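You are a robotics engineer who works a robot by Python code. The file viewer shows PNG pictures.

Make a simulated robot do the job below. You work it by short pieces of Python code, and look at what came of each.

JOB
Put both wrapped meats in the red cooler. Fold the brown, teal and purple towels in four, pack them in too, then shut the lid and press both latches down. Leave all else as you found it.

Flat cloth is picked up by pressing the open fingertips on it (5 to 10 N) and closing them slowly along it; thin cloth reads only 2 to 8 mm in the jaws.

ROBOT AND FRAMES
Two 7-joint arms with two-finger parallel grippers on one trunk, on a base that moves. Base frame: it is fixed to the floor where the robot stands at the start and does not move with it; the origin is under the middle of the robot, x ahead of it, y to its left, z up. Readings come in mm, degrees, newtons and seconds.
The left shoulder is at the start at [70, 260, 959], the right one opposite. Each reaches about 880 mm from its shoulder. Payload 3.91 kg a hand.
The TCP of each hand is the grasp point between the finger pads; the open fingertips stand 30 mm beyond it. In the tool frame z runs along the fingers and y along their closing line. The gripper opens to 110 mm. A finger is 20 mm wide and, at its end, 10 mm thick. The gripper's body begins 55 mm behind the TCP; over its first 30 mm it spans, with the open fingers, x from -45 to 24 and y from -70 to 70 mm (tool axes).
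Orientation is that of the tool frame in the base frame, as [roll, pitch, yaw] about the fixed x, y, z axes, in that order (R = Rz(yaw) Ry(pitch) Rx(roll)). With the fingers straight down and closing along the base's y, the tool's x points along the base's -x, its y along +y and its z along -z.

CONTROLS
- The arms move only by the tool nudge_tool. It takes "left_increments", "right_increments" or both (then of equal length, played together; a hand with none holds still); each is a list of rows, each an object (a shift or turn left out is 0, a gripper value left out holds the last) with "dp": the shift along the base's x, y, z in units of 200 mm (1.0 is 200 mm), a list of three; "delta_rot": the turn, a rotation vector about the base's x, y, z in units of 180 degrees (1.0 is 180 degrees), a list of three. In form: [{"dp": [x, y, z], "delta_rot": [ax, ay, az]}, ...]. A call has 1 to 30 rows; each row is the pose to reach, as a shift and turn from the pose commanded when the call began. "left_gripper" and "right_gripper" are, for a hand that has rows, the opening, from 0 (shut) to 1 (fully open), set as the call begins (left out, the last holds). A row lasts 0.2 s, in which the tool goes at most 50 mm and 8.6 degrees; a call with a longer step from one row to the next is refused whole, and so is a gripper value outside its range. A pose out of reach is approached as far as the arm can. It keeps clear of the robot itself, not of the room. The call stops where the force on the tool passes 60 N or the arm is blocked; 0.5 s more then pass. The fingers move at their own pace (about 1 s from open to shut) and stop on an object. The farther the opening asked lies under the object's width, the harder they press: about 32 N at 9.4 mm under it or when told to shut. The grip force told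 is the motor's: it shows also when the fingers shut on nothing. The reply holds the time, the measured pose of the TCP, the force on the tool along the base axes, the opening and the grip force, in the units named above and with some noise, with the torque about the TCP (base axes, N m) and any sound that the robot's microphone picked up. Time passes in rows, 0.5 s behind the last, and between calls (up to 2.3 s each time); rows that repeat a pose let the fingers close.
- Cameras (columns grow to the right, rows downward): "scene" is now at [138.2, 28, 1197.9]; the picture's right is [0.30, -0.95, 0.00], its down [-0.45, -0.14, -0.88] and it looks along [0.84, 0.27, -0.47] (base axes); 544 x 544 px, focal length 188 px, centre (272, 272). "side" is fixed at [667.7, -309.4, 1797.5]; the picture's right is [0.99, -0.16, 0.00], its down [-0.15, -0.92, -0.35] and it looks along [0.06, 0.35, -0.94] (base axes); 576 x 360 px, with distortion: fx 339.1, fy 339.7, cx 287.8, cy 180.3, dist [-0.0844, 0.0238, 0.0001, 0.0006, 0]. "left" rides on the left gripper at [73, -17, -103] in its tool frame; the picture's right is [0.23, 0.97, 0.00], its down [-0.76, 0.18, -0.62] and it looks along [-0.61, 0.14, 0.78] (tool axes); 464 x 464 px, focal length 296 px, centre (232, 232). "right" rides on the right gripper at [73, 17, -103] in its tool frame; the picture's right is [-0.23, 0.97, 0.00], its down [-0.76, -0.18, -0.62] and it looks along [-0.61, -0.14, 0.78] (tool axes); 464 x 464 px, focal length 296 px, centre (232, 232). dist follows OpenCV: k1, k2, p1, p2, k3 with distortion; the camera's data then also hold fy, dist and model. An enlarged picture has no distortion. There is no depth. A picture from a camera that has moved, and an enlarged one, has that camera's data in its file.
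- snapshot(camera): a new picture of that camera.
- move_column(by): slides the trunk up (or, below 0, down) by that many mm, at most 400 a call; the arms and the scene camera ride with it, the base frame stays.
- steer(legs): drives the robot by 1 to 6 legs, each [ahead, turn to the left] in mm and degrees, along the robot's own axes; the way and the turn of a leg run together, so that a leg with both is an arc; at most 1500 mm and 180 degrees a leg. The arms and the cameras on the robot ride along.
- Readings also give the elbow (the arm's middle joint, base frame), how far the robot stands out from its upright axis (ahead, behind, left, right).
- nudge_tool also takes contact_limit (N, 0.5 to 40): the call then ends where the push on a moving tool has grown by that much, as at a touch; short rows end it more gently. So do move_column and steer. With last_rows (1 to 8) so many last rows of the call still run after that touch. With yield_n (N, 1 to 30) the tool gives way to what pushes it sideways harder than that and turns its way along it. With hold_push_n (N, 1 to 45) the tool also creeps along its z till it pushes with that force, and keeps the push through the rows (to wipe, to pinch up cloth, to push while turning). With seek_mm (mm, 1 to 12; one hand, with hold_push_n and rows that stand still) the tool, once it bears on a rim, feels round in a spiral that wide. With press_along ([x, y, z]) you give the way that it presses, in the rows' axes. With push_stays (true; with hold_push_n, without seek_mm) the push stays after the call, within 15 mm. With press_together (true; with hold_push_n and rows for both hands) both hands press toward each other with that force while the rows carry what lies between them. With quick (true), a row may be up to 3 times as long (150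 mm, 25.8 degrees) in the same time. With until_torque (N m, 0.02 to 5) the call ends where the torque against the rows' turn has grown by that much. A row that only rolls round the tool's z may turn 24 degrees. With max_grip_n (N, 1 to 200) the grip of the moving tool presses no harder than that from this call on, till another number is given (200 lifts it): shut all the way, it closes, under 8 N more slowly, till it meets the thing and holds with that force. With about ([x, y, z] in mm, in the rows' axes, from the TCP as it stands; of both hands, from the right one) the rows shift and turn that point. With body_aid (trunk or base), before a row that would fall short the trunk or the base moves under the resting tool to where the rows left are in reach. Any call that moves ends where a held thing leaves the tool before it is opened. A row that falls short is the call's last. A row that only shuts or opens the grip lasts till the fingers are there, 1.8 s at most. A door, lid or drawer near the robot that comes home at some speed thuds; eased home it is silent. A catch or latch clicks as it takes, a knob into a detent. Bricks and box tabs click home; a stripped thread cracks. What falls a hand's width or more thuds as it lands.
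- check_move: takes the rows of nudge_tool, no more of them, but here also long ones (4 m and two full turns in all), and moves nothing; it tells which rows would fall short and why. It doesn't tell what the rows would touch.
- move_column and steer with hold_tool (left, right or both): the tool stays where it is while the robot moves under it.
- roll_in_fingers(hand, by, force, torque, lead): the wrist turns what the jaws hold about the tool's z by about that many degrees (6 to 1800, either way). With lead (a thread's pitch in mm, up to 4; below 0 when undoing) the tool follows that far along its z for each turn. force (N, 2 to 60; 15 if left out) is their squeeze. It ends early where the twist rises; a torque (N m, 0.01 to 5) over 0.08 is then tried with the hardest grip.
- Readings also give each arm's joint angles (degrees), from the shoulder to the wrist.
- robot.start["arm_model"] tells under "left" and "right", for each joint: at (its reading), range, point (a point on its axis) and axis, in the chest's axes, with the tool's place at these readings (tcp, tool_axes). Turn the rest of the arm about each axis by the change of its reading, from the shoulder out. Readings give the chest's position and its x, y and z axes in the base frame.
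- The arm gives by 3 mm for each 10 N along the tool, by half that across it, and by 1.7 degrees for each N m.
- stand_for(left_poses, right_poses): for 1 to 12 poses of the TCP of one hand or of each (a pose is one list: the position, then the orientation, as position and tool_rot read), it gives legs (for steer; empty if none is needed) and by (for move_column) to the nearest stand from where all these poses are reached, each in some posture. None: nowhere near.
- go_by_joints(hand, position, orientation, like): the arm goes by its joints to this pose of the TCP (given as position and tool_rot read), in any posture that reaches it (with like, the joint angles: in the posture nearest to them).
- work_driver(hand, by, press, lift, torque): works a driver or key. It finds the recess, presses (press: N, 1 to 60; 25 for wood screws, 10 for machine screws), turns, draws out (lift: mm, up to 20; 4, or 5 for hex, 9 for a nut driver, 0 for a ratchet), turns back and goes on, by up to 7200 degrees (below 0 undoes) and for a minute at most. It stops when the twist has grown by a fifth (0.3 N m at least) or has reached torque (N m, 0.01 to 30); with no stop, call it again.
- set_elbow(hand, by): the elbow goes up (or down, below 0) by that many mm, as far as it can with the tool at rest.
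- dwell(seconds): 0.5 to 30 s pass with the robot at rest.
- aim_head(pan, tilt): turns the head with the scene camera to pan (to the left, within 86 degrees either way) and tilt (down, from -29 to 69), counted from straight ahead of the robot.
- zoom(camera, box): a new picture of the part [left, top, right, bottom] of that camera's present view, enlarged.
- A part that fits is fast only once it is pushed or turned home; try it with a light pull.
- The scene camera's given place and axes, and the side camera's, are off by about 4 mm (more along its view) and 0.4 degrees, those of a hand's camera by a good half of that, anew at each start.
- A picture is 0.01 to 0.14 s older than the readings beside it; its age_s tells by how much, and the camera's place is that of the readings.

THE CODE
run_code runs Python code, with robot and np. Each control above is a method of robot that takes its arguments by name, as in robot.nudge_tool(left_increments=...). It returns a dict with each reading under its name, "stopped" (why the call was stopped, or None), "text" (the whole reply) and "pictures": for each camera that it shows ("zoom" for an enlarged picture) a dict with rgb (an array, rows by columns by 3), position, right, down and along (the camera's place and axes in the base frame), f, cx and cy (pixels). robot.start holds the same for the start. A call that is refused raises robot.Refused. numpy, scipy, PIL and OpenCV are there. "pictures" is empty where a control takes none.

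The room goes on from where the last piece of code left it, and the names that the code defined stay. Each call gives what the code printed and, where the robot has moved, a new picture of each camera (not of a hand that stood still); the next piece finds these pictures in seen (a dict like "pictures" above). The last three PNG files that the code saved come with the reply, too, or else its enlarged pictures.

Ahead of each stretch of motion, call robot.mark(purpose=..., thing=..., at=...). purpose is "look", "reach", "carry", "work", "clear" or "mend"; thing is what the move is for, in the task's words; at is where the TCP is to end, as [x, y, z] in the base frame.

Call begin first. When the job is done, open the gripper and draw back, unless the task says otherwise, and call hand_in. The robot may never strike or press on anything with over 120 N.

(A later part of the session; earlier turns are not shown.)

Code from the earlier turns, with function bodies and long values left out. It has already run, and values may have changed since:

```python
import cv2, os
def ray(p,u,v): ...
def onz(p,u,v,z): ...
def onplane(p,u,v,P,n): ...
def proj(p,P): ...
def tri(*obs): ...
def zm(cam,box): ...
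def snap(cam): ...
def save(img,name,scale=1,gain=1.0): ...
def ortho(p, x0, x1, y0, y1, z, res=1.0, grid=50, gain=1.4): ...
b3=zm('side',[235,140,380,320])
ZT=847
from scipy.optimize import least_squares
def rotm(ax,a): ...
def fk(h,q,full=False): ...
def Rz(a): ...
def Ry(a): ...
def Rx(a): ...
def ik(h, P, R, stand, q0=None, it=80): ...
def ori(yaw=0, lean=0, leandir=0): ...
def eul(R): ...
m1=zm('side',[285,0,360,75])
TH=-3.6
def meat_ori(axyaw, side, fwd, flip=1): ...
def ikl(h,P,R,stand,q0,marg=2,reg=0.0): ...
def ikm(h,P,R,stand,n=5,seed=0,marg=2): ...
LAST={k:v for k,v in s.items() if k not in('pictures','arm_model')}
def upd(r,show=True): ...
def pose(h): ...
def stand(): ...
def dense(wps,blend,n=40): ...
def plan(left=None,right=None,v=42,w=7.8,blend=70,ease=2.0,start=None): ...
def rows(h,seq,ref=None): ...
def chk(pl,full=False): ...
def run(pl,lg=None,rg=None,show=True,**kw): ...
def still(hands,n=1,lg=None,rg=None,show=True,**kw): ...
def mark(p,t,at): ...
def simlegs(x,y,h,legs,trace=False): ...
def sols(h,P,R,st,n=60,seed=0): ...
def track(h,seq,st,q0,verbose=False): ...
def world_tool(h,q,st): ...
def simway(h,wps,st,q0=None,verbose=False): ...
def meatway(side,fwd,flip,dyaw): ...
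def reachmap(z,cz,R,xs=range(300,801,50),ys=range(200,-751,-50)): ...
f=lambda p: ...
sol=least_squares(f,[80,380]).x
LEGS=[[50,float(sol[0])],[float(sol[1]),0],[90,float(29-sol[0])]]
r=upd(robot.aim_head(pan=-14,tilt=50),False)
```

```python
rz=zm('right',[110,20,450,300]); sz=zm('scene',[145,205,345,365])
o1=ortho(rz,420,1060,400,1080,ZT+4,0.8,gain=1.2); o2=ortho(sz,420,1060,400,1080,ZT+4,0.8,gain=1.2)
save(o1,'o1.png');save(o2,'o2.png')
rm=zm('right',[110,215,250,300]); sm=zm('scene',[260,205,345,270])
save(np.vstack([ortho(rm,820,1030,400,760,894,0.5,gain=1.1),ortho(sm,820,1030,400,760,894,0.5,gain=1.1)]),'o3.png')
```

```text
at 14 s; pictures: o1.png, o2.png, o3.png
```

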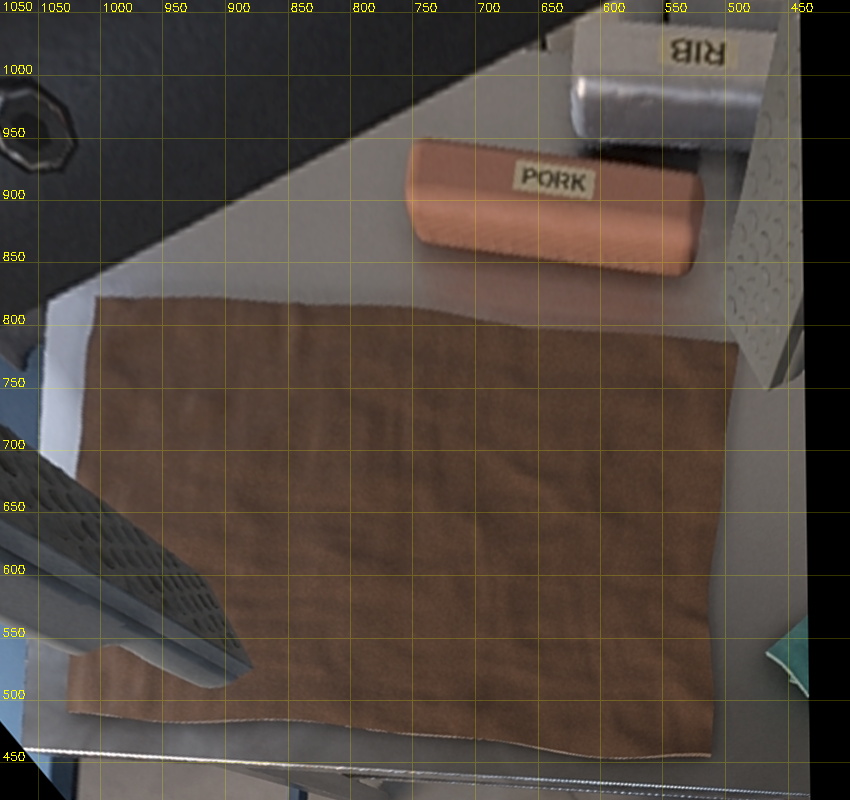

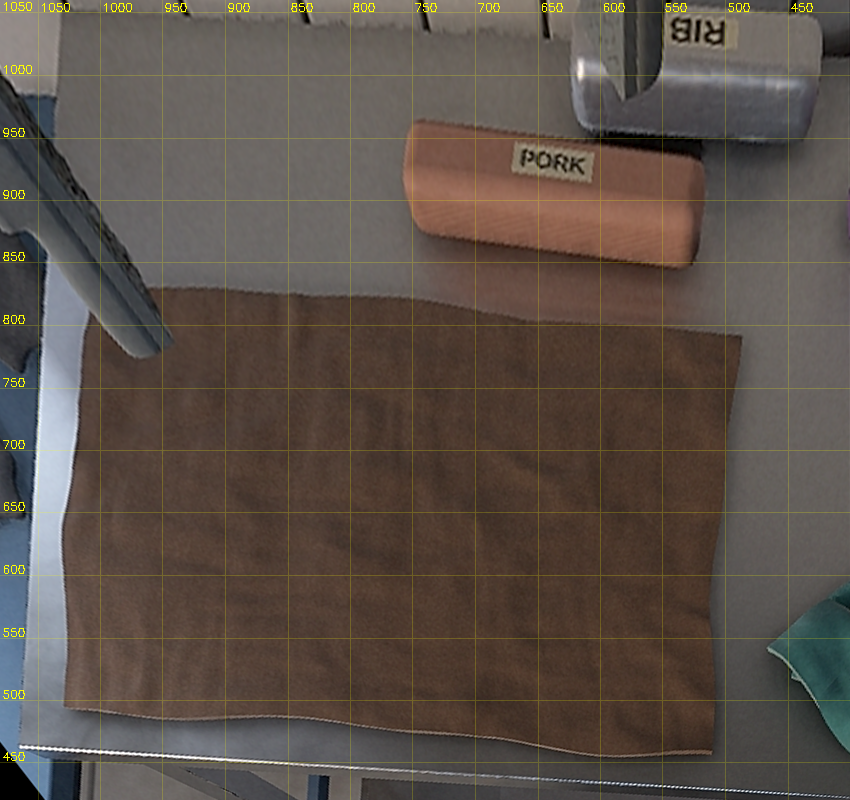

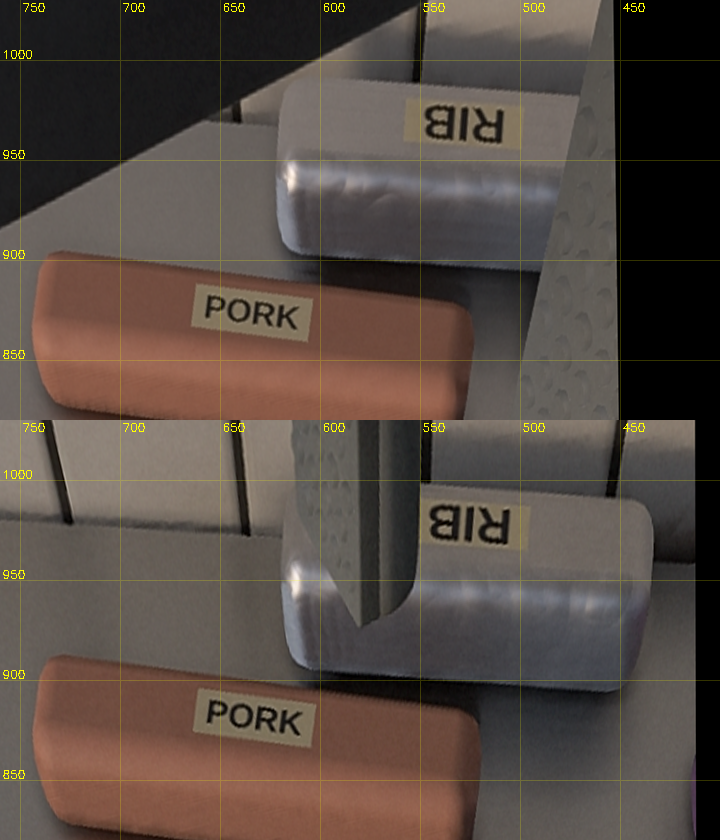

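```python
Rr=meat_ori(-4.3,15,10,-1); G=np.array([969,522,889.]); pre=G-Rr[:,2]*85
pl=plan(right=[(G-Rr[:,2]*200+[-40,0,0],Rr),(pre,Rr)],blend=90)
e,Q=track('right',pl['right'],stand(),LAST['right_joint angles']); print(e.max(),Q[::4])
c=chk(plan(right=[(G-Rr[:,2]*200+[-40,0,0],Rr),(pre,Rr),(G,Rr)],blend=90))
print(c.keys())
```

```text
0.003960745633978373 [[ 154.6   14.8 -100.4  117.4  -59.    57.3 -152.9]
 [ 147.    26.7 -110.2  120.6  -62.4   44.2 -139.7]
 [ 139.7   36.7 -120.3  114.6  -64.3   31.8 -129.5]
 [ 130.7   42.8 -126.   100.5  -63.    22.9 -119.6]
 [ 118.2   43.  -126.2   81.1  -58.7   18.3 -107.9]
 [ 101.8   33.9 -126.8   56.4  -49.9   23.4 -116.7]]
check 23 rows: every row is in reach
dict_keys(['stopped', 'text', 'every row is in reach', 'pictures'])
at 14 s; pictures: scene, side
```

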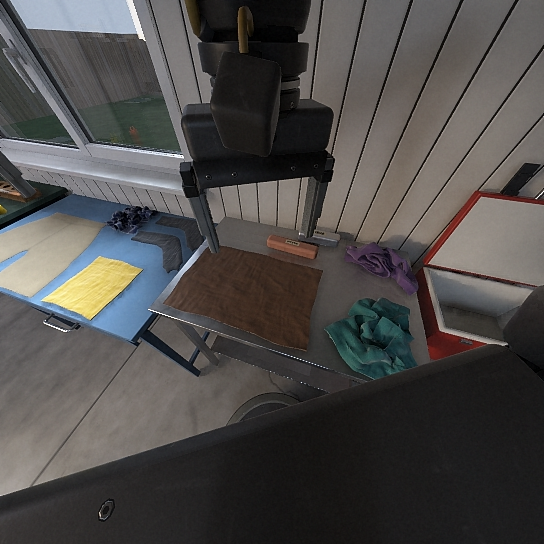

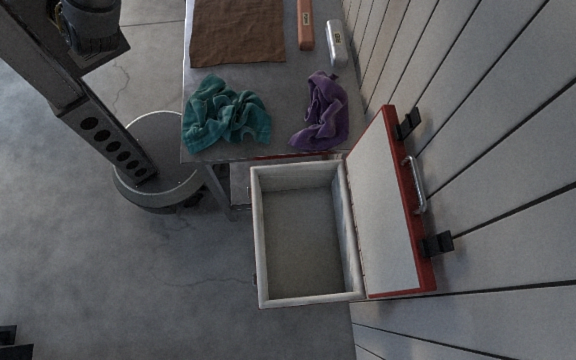

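```python
mark('reach','wrapped meat (rib)',G)
r=run(pl,rg=84)
print(r['pictures'].keys())
def draw_fingers(p,P,R,gap,img=None,col=(0,255,0)):
    a=(p['rgb'] if img is None else img).copy()
    for sg in (-1,1):
        c=[P+R@np.array([x,sg*(gap/2+y),30]) for x,y in ((-10,0),(10,0),(10,10),(-10,10))]
        cv2.polylines(a,[np.round(proj(p,c)).astype(np.int32)],True,col,1)
    return a
p=snap('right'); save(draw_fingers(p,G,Rr,84),'o1.png',1.6,1.2)
```

```text
t 18.8 stopped: None
   left [428.6, 1095.6, 1300.5] [179.9, 0.2, -151.7] F [0.1, 0.0, 0.2] gap 110.0 gf 0.2 q [ 149.   23. -146.   77.  -84.   56.  120.]
   right [952.6, 500.9, 969.5] [170.0, -14.8, 88.2] F [-0.3, -0.2, 0.2] gap 84.0 gf 0.2 q [ 102.   34. -126.   58.  -50.   23. -116.]
   * right joints allow a turn about the tool's z of : [320.0, -70.0]
dict_keys([])
at 19 s; pictures: scene, right, side, o1.png
```

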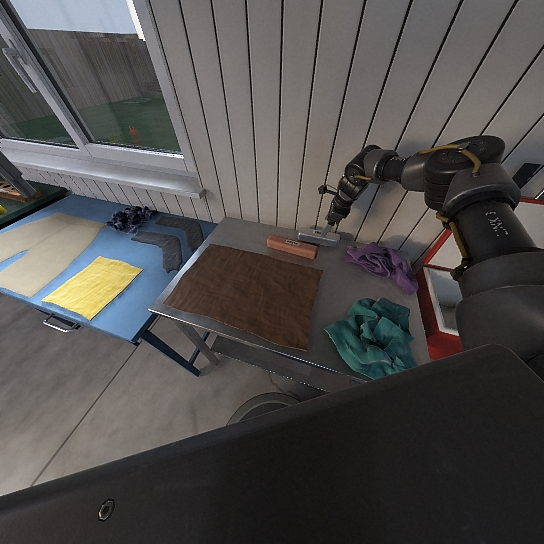

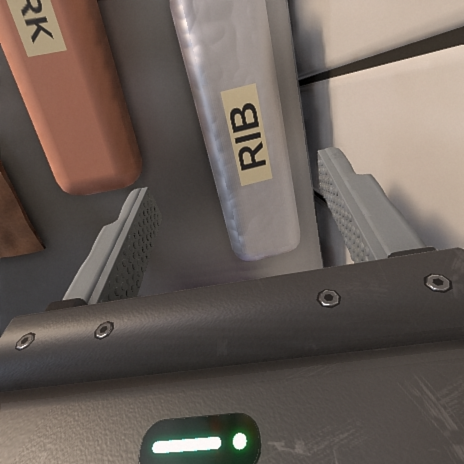

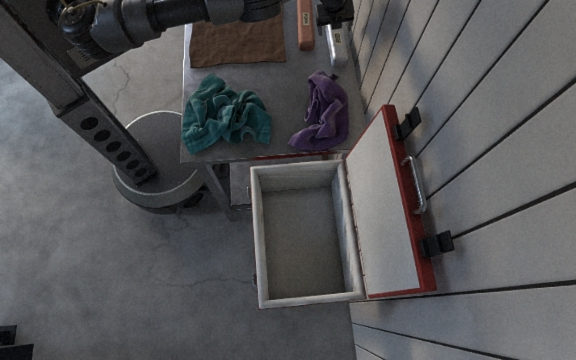

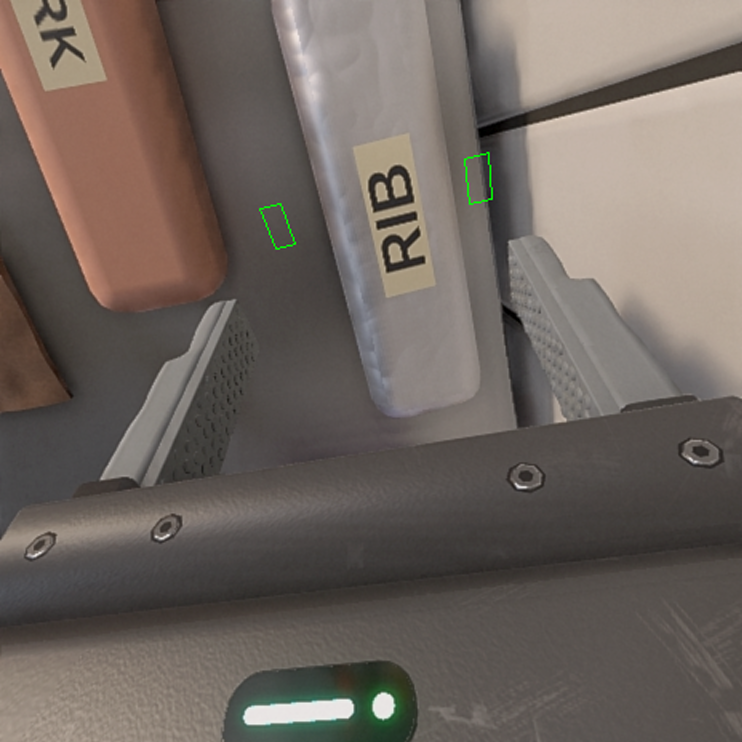

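```python
c=onz(p,395/1.6,215/1.6,896); print(c, tri((p,395/1.6,215/1.6),(m1,606/1.7,312/1.7)))
G=np.array([c[0]+1,c[1]-3,888.]); print(G)
r=run(plan(right=[(G,Rr)],v=30))
r=still(['right'],1,rg=0,max_grip_n=15)
```

```text
[977.7 525.2 896. ] (array([976.7, 524.8, 888.4]), [1.9, 1.9])
[978.7 522.2 888. ]
t 20.4 stopped: None
   left [428.5, 1095.5, 1300.6] [179.9, 0.2, -151.7] F [0.0, -0.2, 0.2] gap 110.0 gf 0.0 q [ 149.   23. -146.   77.  -84.   56.  120.]
   right [979.0, 522.3, 888.4] [169.4, -14.8, 88.5] F [0.0, -0.2, 0.1] gap 84.0 gf 0.1 q [  89.   24. -129.   36.  -42.   30. -119.]
   * right joints allow a turn about the tool's z of : [310.0, -70.0]
t 22.4 stopped: None
   left [428.3, 1095.8, 1300.5] [-180.0, 0.2, -151.7] F [0.1, -0.1, 0.1] gap 110.0 gf 0.0 q [ 149.   23. -146.   77.  -84.   56.  120.]
   right [978.8, 522.4, 889.3] [169.6, -14.9, 88.5] F [0.8, 0.1, 2.7] gap 59.2 gf 14.5 q [  89.   24. -129.   36.  -42.   30. -119.]
   * left_mean force : [0.04, -0.18, 0.16]
   * right_mean force : [-0.43, -0.01, 0.44]
   * right joints allow a turn about the tool's z of : [310.0, -70.0]
at 22 s; pictures: scene, right, side
```

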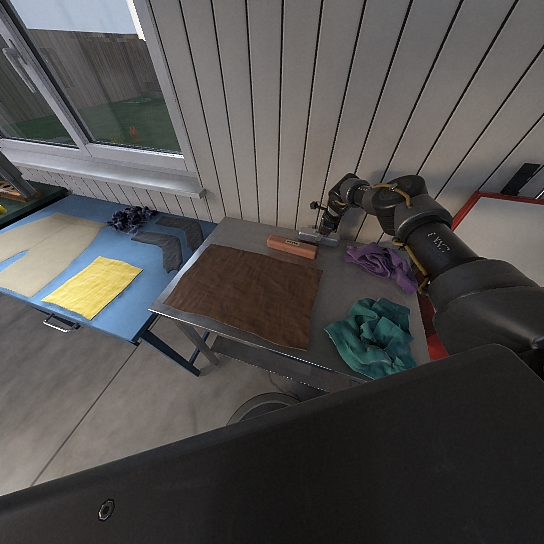

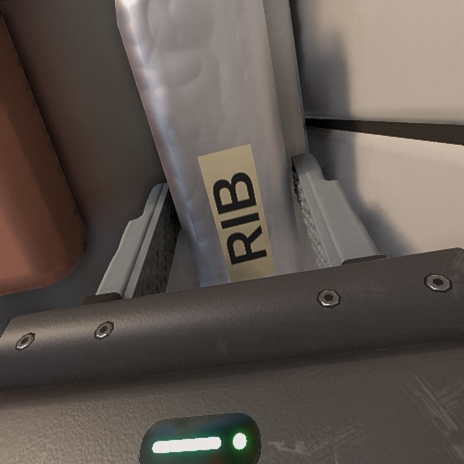

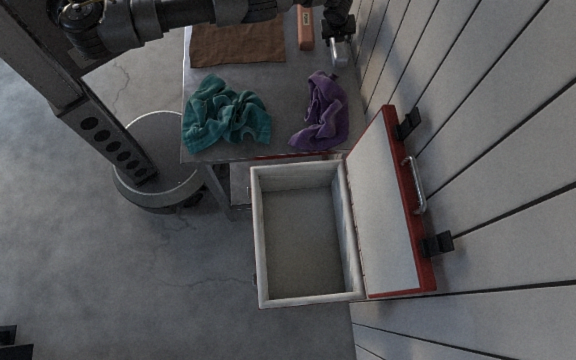

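```python
CU=Rz(TH)@np.array([1.,0,0]); CV=Rz(TH)@np.array([0,1.,0]); CC=np.array([747.,-110,0])
def cool(u,v,z): return CC+u*CU+v*CV+[0,0,z]
Rp=meat_ori(TH-90,15,10,-1)
way=[([960,505,1005],Rr),([770,200,1010],meat_ori(-50,15,10,-1)),(cool(-5,-48,935),Rp)]
pl=plan(right=way,blend=90)
full=plan(right=way+[(cool(-3,-62,712),Rp)],blend=90)
e,Q=track('right',full['right'],stand(),LAST['right_joint angles']); print(e.max(),Q[::4])
c=chk(full)
if 'every row is in reach' in c['text']:
    mark('carry','wrapped meat (rib)',cool(-3,-62,712)); r=run(pl)
```

```text
0.46539436409631313 [[  91.1   25.5 -128.7   37.6  -44.3   30.3 -119.5]
 [ 107.6   46.1 -120.5   73.4  -58.4   12.5 -108.8]
 [ 116.6   70.2 -119.9  101.4  -69.    -2.8  -88.8]
 [ 102.2   92.7  -95.7  109.2  -83.   -10.5  -82.5]
 [  96.2  103.6  -95.1   91.9  -75.9  -11.3  -92. ]
 [  91.   101.3 -108.    62.5  -58.8   -0.8  -96. ]
 [  48.2   77.  -139.9   40.     6.    23.8  -45.9]]
check 27 rows: every row is in reach
t 28.2 stopped: None
   left [429.2, 1094.5, 1300.9] [179.9, 0.2, -151.7] F [0.1, 0.0, 0.2] gap 110.0 gf 0.1 q [ 149.   23. -146.   77.  -84.   56.  119.]
   right [739.7, -158.2, 934.2] [169.5, -14.4, -1.1] F [-0.4, 0.5, -4.8] gap 53.8 gf 15.0 q [ 80. 102. -95.  62. -62.   1. -97.]
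   * right joints allow a turn about the tool's z of : [290.0, -80.0]
at 28 s; pictures: scene, right, side
```

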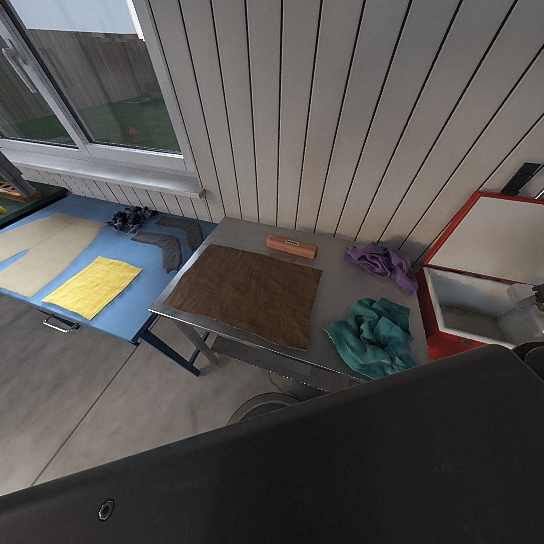

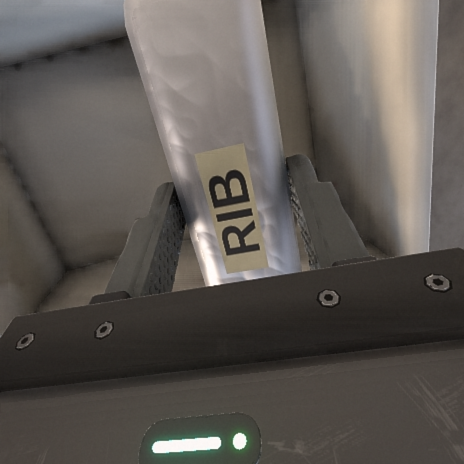

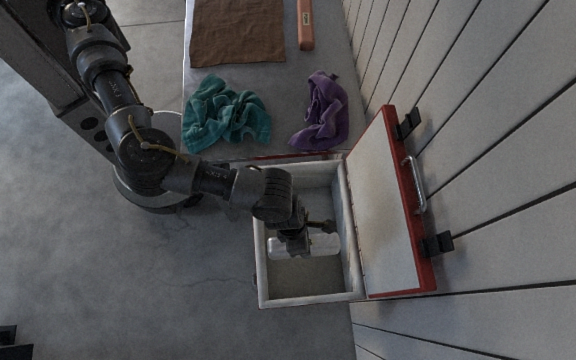

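```python
p=seen['right']
print(tri((p,66,273),(b3,336/1.7,174/1.7)))
sd=zm('side',[235,150,380,320]); save(sd,'o1.png',1.7,1.4); save(p,'o2.png',1.7,1.4)
```

```text
(array([637.6,  84.1, 666.9]), [0.1, 0.1])
at 28 s; pictures: o1.png, o2.png
```

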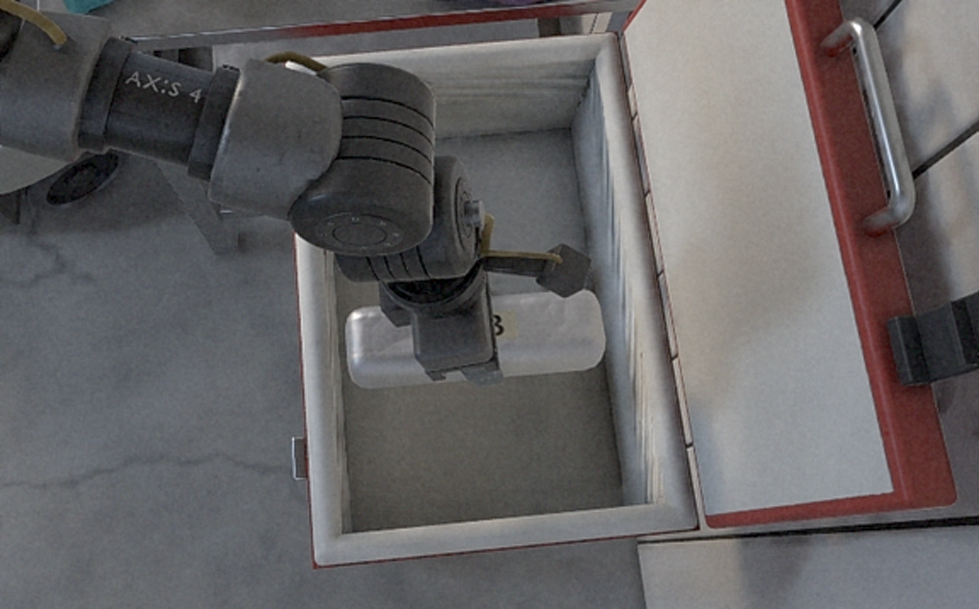

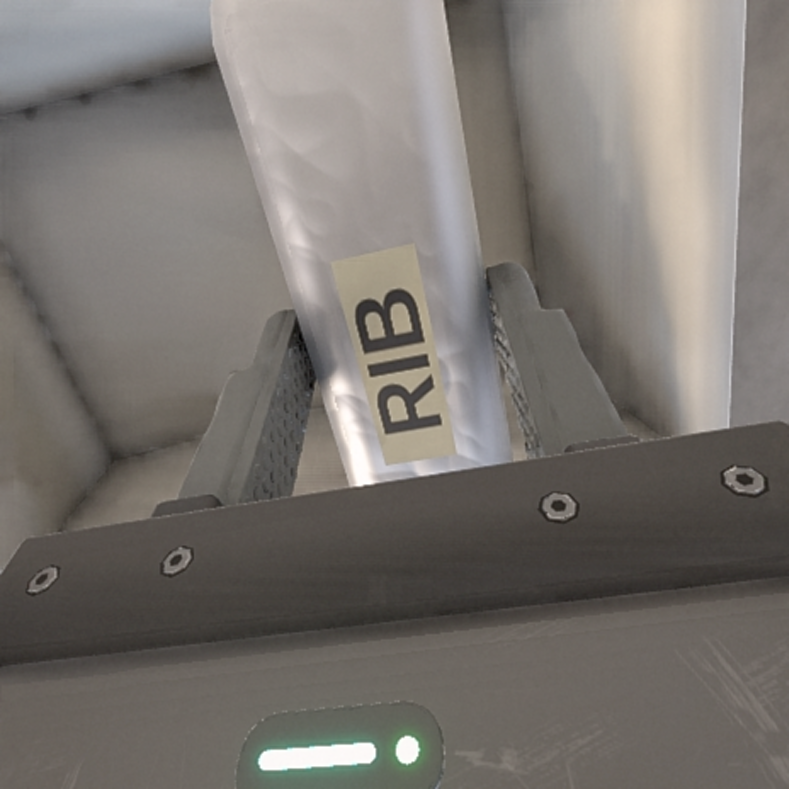

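```python
r=run(plan(right=[(cool(0,-60,800),Rp),(cool(0,-62,724),Rp)],v=32))
if not r['stopped']:
    r=run(plan(right=[(cool(0,-62,700),Rp)],v=5,ease=0.1),contact_limit=4)
```

```text
t 30.5 stopped: None
   left [427.5, 1096.9, 1300.0] [-180.0, 0.2, -151.7] F [0.1, -0.5, 0.1] gap 110.0 gf 0.2 q [ 149.   23. -146.   77.  -84.   55.  120.]
   right [742.5, -170.7, 730.0] [170.1, -15.2, -0.6] F [0.4, 1.8, 8.9] gap 53.8 gf 15.3 q [  32.   74. -118.   34.    2.   26.  -52.]
   * right joints allow a turn about the tool's z of : [270.0, -140.0]
t 31.5 stopped: stopped in row 2 (right hand): the force on the tool changed by as much as was asked; the commanded pose now lies on the row's line, as far along as the tool got
   left [428.3, 1095.8, 1300.4] [179.9, 0.2, -151.8] F [0.0, 0.1, 0.3] gap 110.0 gf 0.0 q [ 149.   23. -146.   77.  -84.   56.  120.]
   right [742.5, -171.2, 730.0] [169.6, -15.1, -0.5] F [1.3, -0.2, 0.8] gap 53.8 gf 15.3 q [  34.   75. -119.   35.    0.   25.  -53.]
   * right joints allow a turn about the tool's z of : [280.0, -140.0]
   * stopped in row 2 (right hand) : the force on the tool changed by as much as was asked; the commanded pose now lies on the row's line, as far along as the tool got
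at 31 s; pictures: scene, right, side
```

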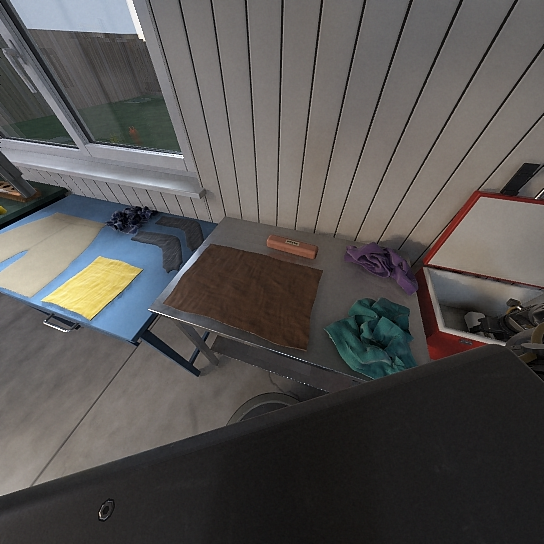

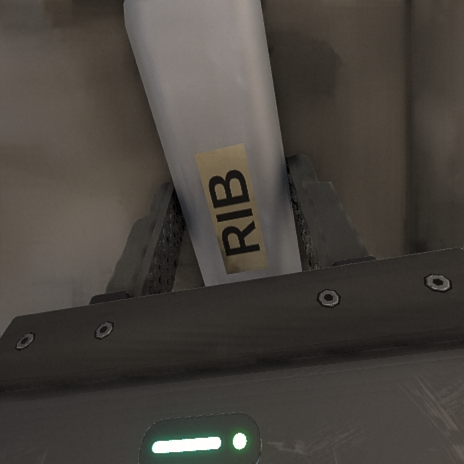

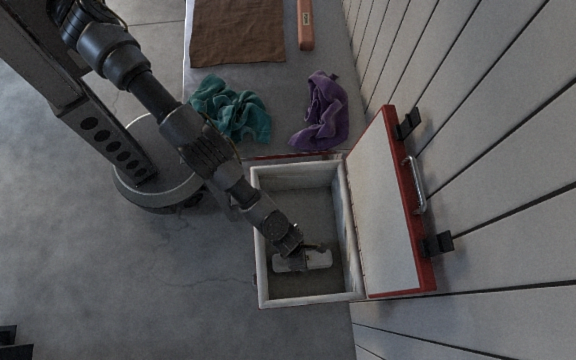

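```python
print(LAST['right_torque'])
mark('clear','wrapped meat (rib)',cool(-10,-45,930))
r=still(['right'],1,rg=80,show=False)
Rk=meat_ori(-7.6,12,4,-1); G=np.array([881,630,886.]); pre=G-Rk[:,2]*80
way=[(cool(-4,-55,830),Rp),(cool(-10,-40,965),Rp),([760,200,1010],meat_ori(-50,14,8,-1)),(G-Rk[:,2]*130+[-10,-20,0],Rk),(pre,Rk)]
pl=plan(right=way,blend=[30,80,120,50],v=46)
c=chk(plan(right=way+[(G,Rk)],blend=[30,80,120,50,10],v=46))
if 'every row is in reach' in c['text']:
    mark('reach','wrapped meat (pork)',G); r=run(pl,rg=84)
    p=snap('right'); save(draw_fingers(p,G,Rk,84),'o1.png',1.6,1.2)
```

```text
[0.07, -0.17, 0.02]
check 26 rows: right hand would fall short: row 22, 23, 24, 25, 26 (row 22: joint 1, 2 at its end (1 is at the shoulder); short by 36.0 mm and 4.0 degrees; another posture of the arm reaches the last pose; with body_aid the robot looks for a place from which the rows are in reach)
at 33 s; pictures: scene, right, side
```

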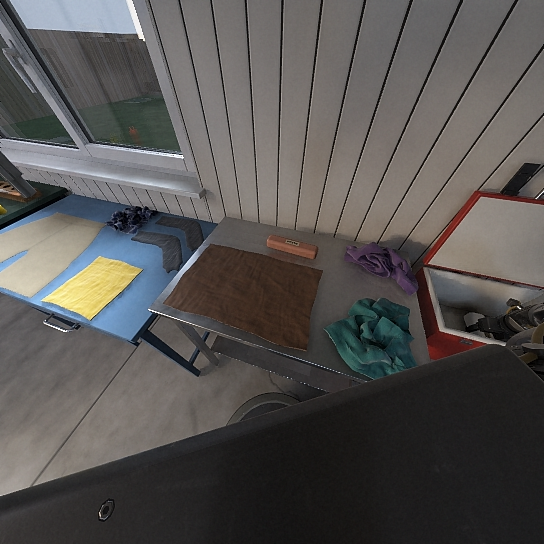

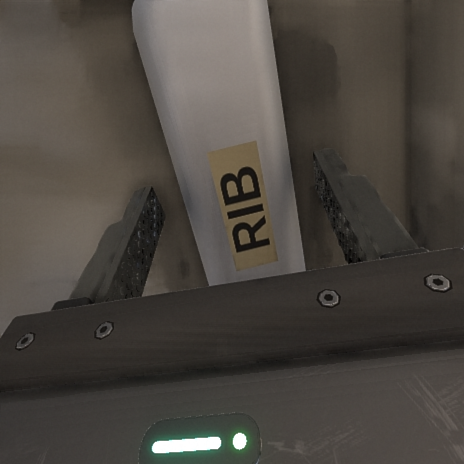

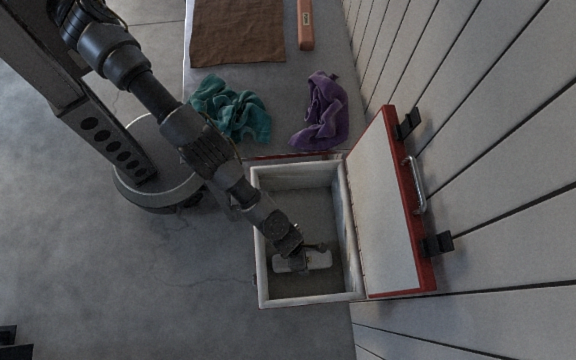

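```python
def ok(pl):
    N=len(list(pl.values())[0]); idx=np.unique(np.round(np.linspace(0,N-1,min(N,30))).astype(int))
    r=robot.check_move(**{h+'_increments':rows(h,[pl[h][i] for i in idx]) for h in pl})
    return 'every row is in reach' in r['text'],r['text']
for z1,z2,xm,fw in [(940,990,800,8),(930,985,820,8),(935,985,820,0),(935,985,780,0),(940,990,800,15),(925,975,830,15),(935,985,820,-8)]:
    way=[(cool(-4,-55,830),Rp),(cool(-5,-30,z1),Rp),([xm,200,z2],meat_ori(-50,12,fw,-1)),(G-Rk[:,2]*115+[-5,-20,0],Rk),(pre,Rk)]
    full=plan(right=way+[(G,Rk)],blend=[30,80,120,50,10],v=46)
    e,Q=track('right',full['right'],stand(),LAST['right_joint angles'])
    print(z1,z2,xm,fw,ok(full)[1][:110],'| model',round(e.max()),Q[-1])
```

```text
940 990 800 8 every row is in reach | model 0 [  87.8   19.5 -109.9   47.9  -60.1   12.9 -111. ]
930 985 820 8 every row is in reach | model 0 [  86.9   19.6 -106.9   46.8  -62.    11.2 -113. ]
935 985 820 0 every row is in reach | model 0 [  86.7   19.6 -106.4   46.6  -62.2   10.9 -113.3]
935 985 780 0 every row is in reach | model 0 [  87.1   19.6 -107.7   47.1  -61.4   11.7 -112.4]
940 990 800 15 every row is in reach | model 0 [  88.7   19.4 -112.9   48.9  -58.2   14.6 -109. ]
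925 975 830 15 every row is in reach | model 0 [  86.6   19.6 -106.    46.5  -62.5   10.6 -113.6]
935 985 820 -8 every row is in reach | model 0 [  87.4   19.6 -108.6   47.4  -60.9   12.2 -111.8]
at 33 s; pictures: scene, side
```

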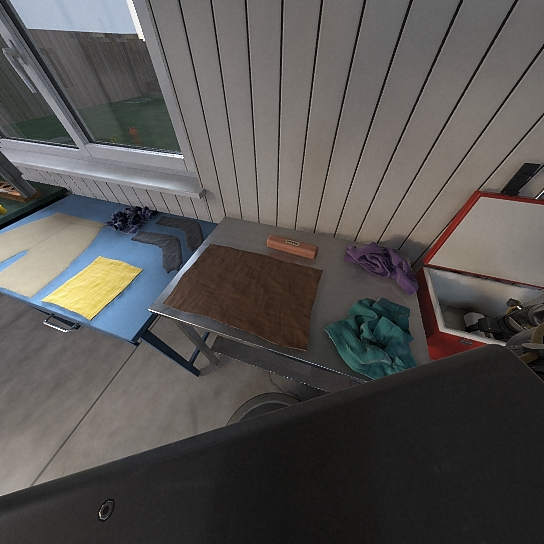

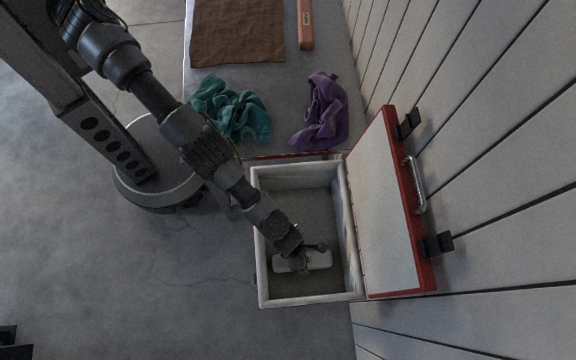

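```python
way=[(cool(-4,-55,830),Rp),(cool(-5,-30,938),Rp),([795,200,988],meat_ori(-50,12,5,-1)),(G-Rk[:,2]*115+[-5,-20,0],Rk),(pre,Rk)]
pl=plan(right=way,blend=[30,80,120,50],v=46); o=ok(pl); print(o)
if o[0]:
    mark('reach','wrapped meat (pork)',G); r=run(pl,rg=84)
    p=snap('right'); save(draw_fingers(p,G,Rk,84),'o1.png',1.6,1.2)
```

```text
(True, 'every row is in reach')
t 39.1 stopped: None
   left [428.5, 1095.6, 1300.5] [179.9, 0.2, -151.7] F [0.1, -0.1, 0.1] gap 110.0 gf 0.1 q [ 149.   23. -146.   77.  -85.   55.  119.]
   right [872.9, 613.5, 962.1] [175.6, -12.2, 83.1] F [-0.1, -0.3, 0.2] gap 83.8 gf 0.1 q [  97.   25. -111.   62.  -64.   13. -104.]
   * right joints allow a turn about the tool's z of : [290.0, -90.0]
at 39 s; pictures: scene, right, side, o1.png
```

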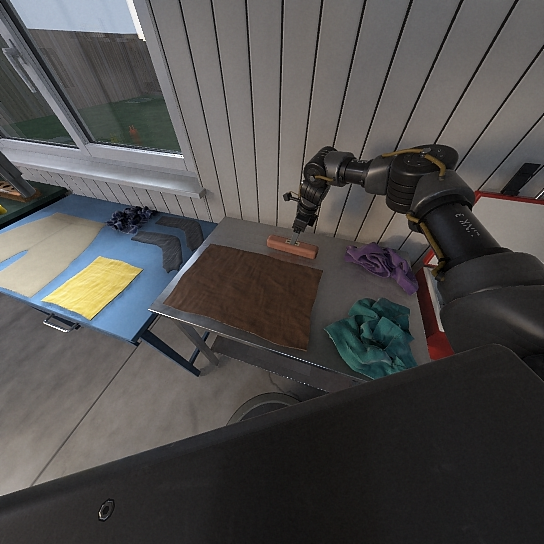

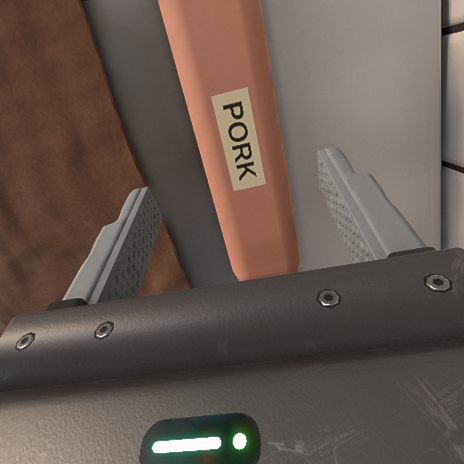

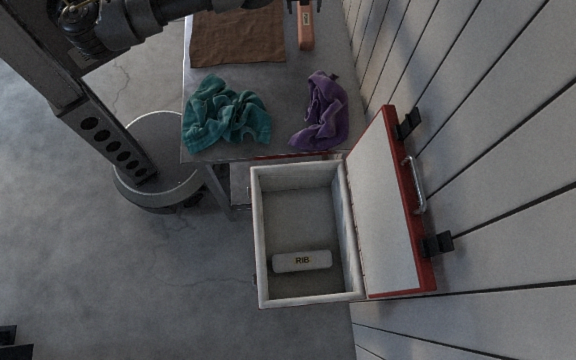

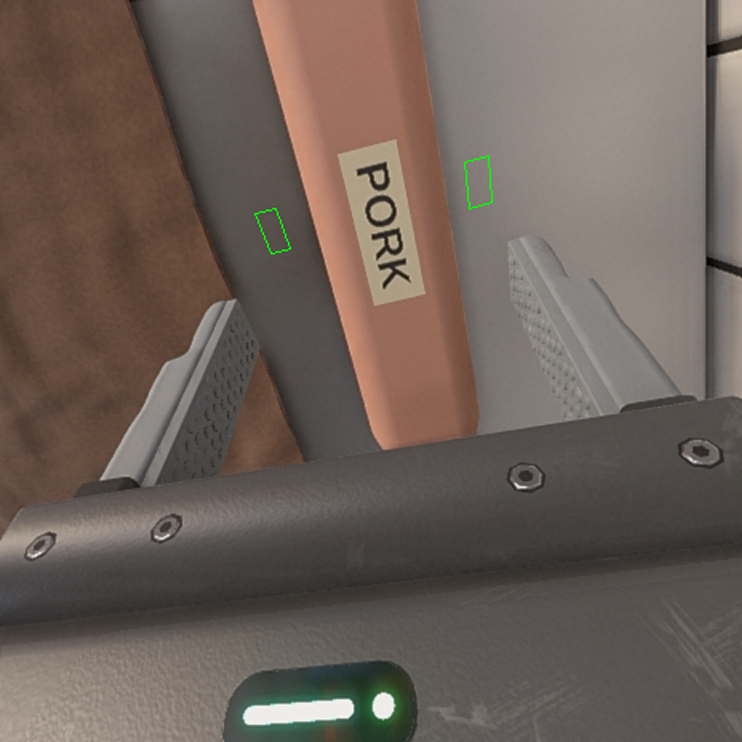

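```python
c=onz(p,382/1.6,224/1.6,891); print(c)
G=np.array([c[0],c[1]-2,885.])
r=run(plan(right=[(G,Rk)],v=30),show=False)
r=still(['right'],1,rg=0,max_grip_n=15)
Rp=meat_ori(TH-90,12,4,-1)
for z2,xm in [(1000,790),(995,810),(1005,770)]:
    way=[([868,605,1000],Rk),([xm,200,z2],meat_ori(-50,12,4,-1)),(cool(0,55,935),Rp)]
    o=ok(plan(right=way+[(cool(0,55,728),Rp)],blend=90)); print(o)
    if o[0]: break
if o[0] and 40<LAST['right_finger_gap']<65:
    mark('carry','wrapped meat (pork)',cool(0,55,728)); r=run(plan(right=way,blend=90))
    sd=zm('side',[235,150,380,320]); save(sd,'o1.png',1.7,1.4)
```

```text
[886.  632.9 891. ]
t 42.4 stopped: None
   left [428.5, 1095.6, 1300.5] [179.9, 0.2, -151.7] F [0.1, -0.1, -0.1] gap 110.0 gf 0.1 q [ 149.   23. -146.   77.  -85.   55.  119.]
   right [885.9, 630.9, 885.6] [176.3, -11.7, 83.0] F [-0.5, -0.6, 0.3] gap 57.6 gf 12.7 q [  89.   18. -114.   47.  -58.   16. -109.]
   * left_mean force : [0.1, -0.13, -0.03]
   * right_mean force : [-0.28, -0.34, 0.22]
   * right joints allow a turn about the tool's z of : [360.0, -80.0]
(True, 'every row is in reach')
t 47.9 stopped: None
   left [429.2, 1094.7, 1300.7] [179.9, 0.2, -151.7] F [0.0, -0.2, 0.1] gap 110.0 gf 0.0 q [ 149.   23. -146.   77.  -85.   55.  119.]
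   right [751.4, -54.8, 934.6] [175.7, -12.0, -2.5] F [-0.2, 0.4, -5.0] gap 56.0 gf 15.8 q [  96.  101. -102.   77.  -73.   -6.  -84.]
   * right joints allow a turn about the tool's z of : [260.0, -90.0]
at 48 s; pictures: scene, right, side, o1.png
```

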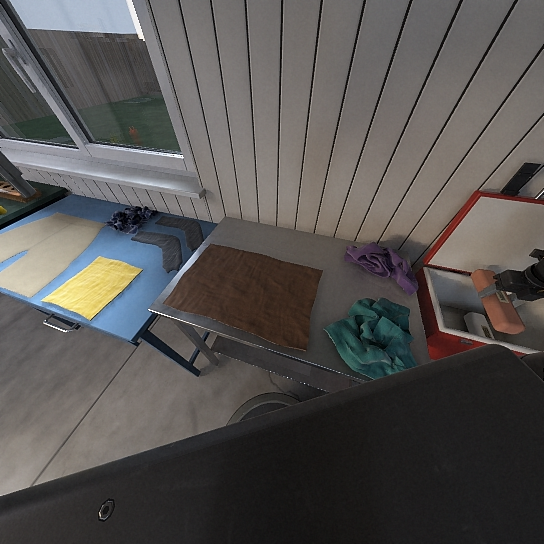

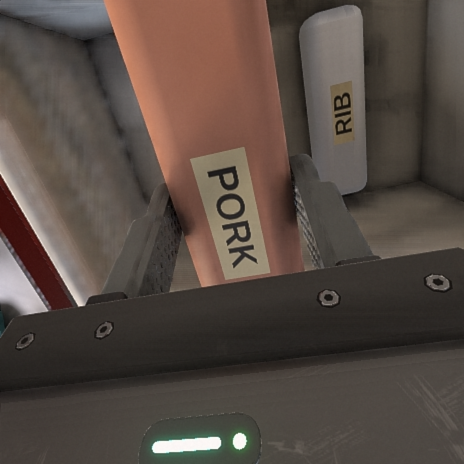

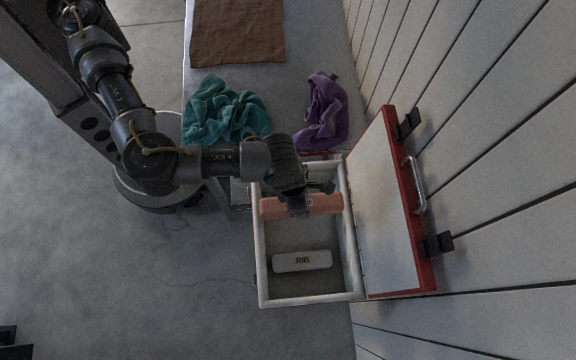

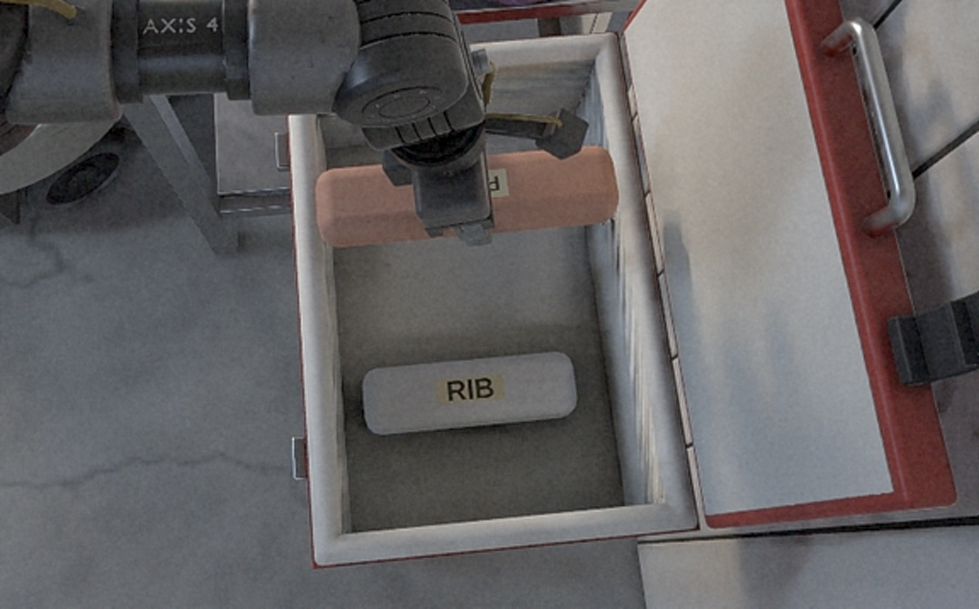

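```python
def incool(P): P=np.array(P)-CC; return np.array([P@CU,P@CV,P[2]])
for n,(u,v,z) in dict(porkN=(317,205,922),porkF=(616,182,922),wallN=(335,240,858),wallF=(612,215,858),floorN=(345,400,687),floorF=(607,400,687),floorR=(500,515,858),ribN=(363,400,715),ribF=(577,382,715)).items():
    print(n,incool(onz(sd,u/1.7,v/1.7,z)))
```

```text
porkN [-119.6   54.3  922. ]
porkF [109.1  51.1 922. ]
wallN [-110.9   42.6  858. ]
wallF [114.4  42.4 858. ]
floorN [-120.3  -62.2  687. ]
floorF [116.7 -84.4 687. ]
floorR [  -3.3 -178.3  858. ]
ribN [-103.   -67.2  715. ]
ribF [ 87.8 -69.4 715. ]
at 48 s; pictures: none, as the robot has not moved
```

```python
e1=zm('side',[245,180,305,235]); e2=zm('side',[305,175,365,230]); e3=zm('scene',[415,250,544,360])
save(e1,'o1.png',1.5,1.3); save(e2,'o2.png',1.5,1.3); save(e3,'o3.png',1.6,1.3)
```

```text
at 48 s; pictures: o1.png, o2.png, o3.png
```

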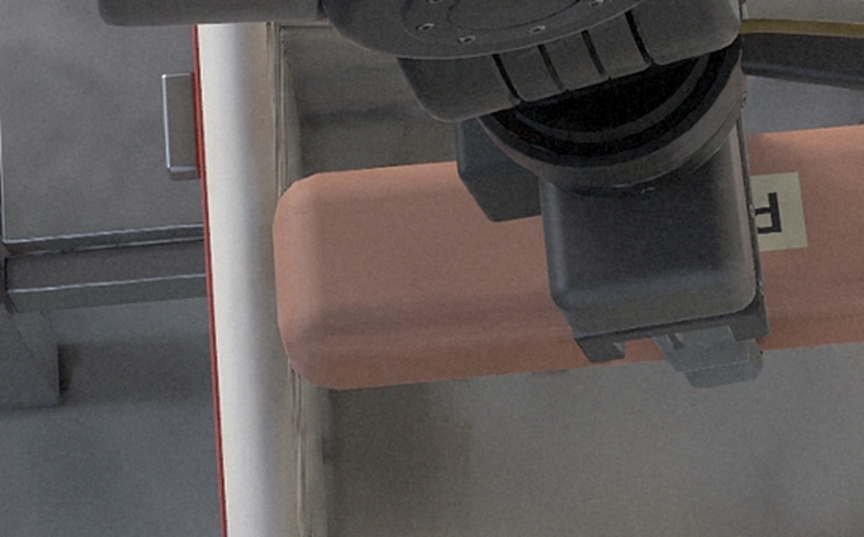

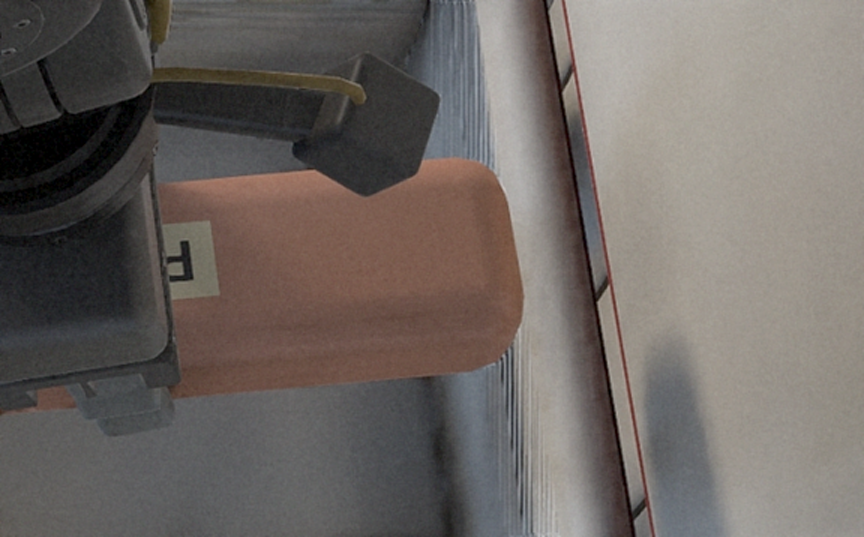

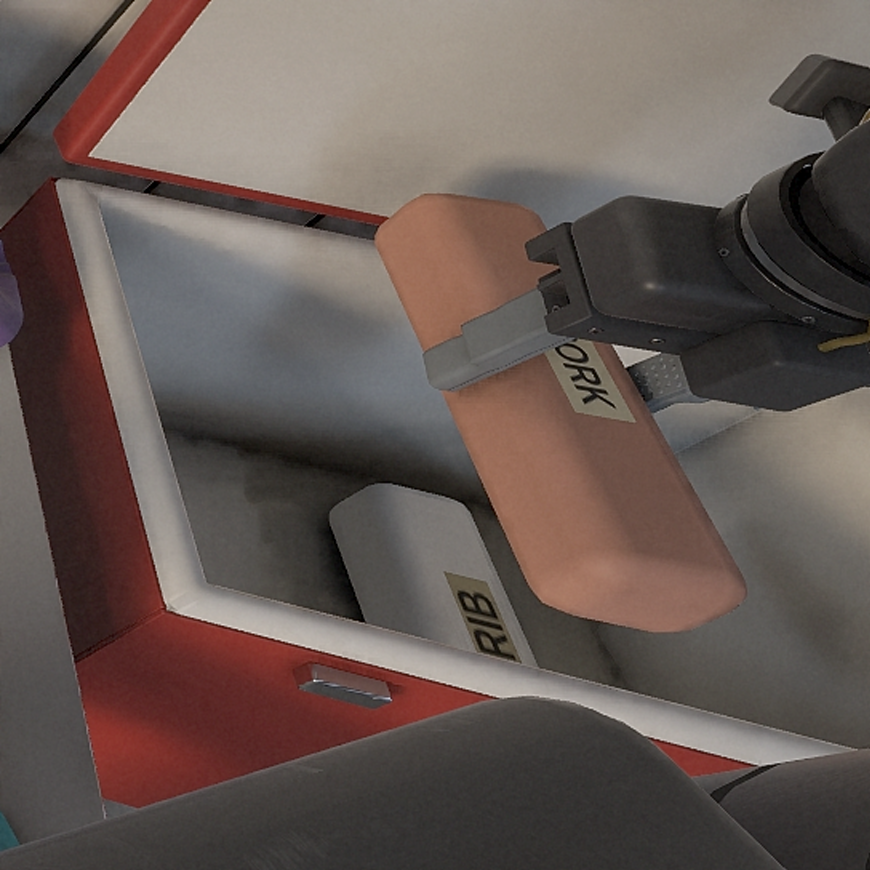

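```python
for n,(pp,u,v,z) in dict(porkN=(e1,276,280,925),porkF=(e2,520,280,925),wallN=(e1,281,100,852),wallN2=(e1,302,500,852),outN=(e1,222,500,858),wallF=(e2,483,80,852),wallF2=(e2,555,500,852),floorN=(e1,330,480,687),floorF=(e2,447,480,687),outF=(e2,625,480,858)).items():
    print(n,incool(onz(pp,u/1.5,v/1.5,z)))
print(incool(pose('right')[0]))
print('label',incool(tri((e1,800/1.5,172/1.5),(seen['right'],190,159))[0]),incool(tri((e1,807/1.5,246/1.5),(seen['right'],244,147))[0]))
```

```text
porkN [-119.8   51.4  925. ]
porkF [108.7  43.8 925. ]
wallN [-119.2  128.9  852. ]
wallN2 [-121.     6.2  852. ]
outN [-143.5    7.   858. ]
wallF [121.9 128.5 852. ]
wallF2 [123.4  -2.5 852. ]
floorN [-120.5   48.9  687. ]
floorF [120.8  43.  687. ]
outF [143.3   0.2 858. ]
[  0.9  55.4 934.6]
label [ 26.9  68.6 923.5] [ 26.6  45.6 927.6]
at 48 s; pictures: none, as the robot has not moved
```

```python
r=run(plan(right=[(cool(7,55,912),Rp),(cool(7,55,860),Rp),(cool(7,55,738),Rp)],v=[12,14,26],blend=8))
if not r['stopped'] and r['right_wrist_force'][2]<-2.5:
    r=run(plan(right=[(cool(7,55,715),Rp)],v=4,ease=0.1),contact_limit=4)
sd=zm('side',[235,150,380,320]); save(sd,'o1.png',1.7,1.4)
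```

```text
t 51.7 stopped: None
   left [429.1, 1094.7, 1300.8] [179.9, 0.2, -151.7] F [0.2, -0.1, 0.1] gap 110.0 gf 0.1 q [ 149.   23. -146.   77.  -84.   55.  119.]
   right [756.9, -55.3, 738.4] [175.7, -12.0, -2.6] F [-0.3, 0.2, -5.0] gap 56.0 gf 15.9 q [  59.   82. -122.   62.  -20.   11.  -62.]
   * right joints allow a turn about the tool's z of : [240.0, -110.0]
t 53.6 stopped: stopped in row 6 (right hand): the force on the tool changed by as much as was asked; the commanded pose now lies on the row's line, as far along as the tool got
   left [429.0, 1094.6, 1300.8] [179.9, 0.2, -151.7] F [-0.3, -0.1, 0.3] gap 110.0 gf 0.1 q [ 149.   23. -146.   77.  -84.   55.  119.]
   right [756.9, -55.9, 718.3] [176.1, -11.8, -3.0] F [-0.4, -0.1, -3.9] gap 56.0 gf 15.5 q [  54.   78. -122.   58.  -16.   14.  -59.]
   * right joints allow a turn about the tool's z of : [250.0, -120.0]
   * stopped in row 6 (right hand) : the force on the tool changed by as much as was asked; the commanded pose now lies on the row's line, as far along as the tool got
at 54 s; pictures: scene, right, side, o1.png
```

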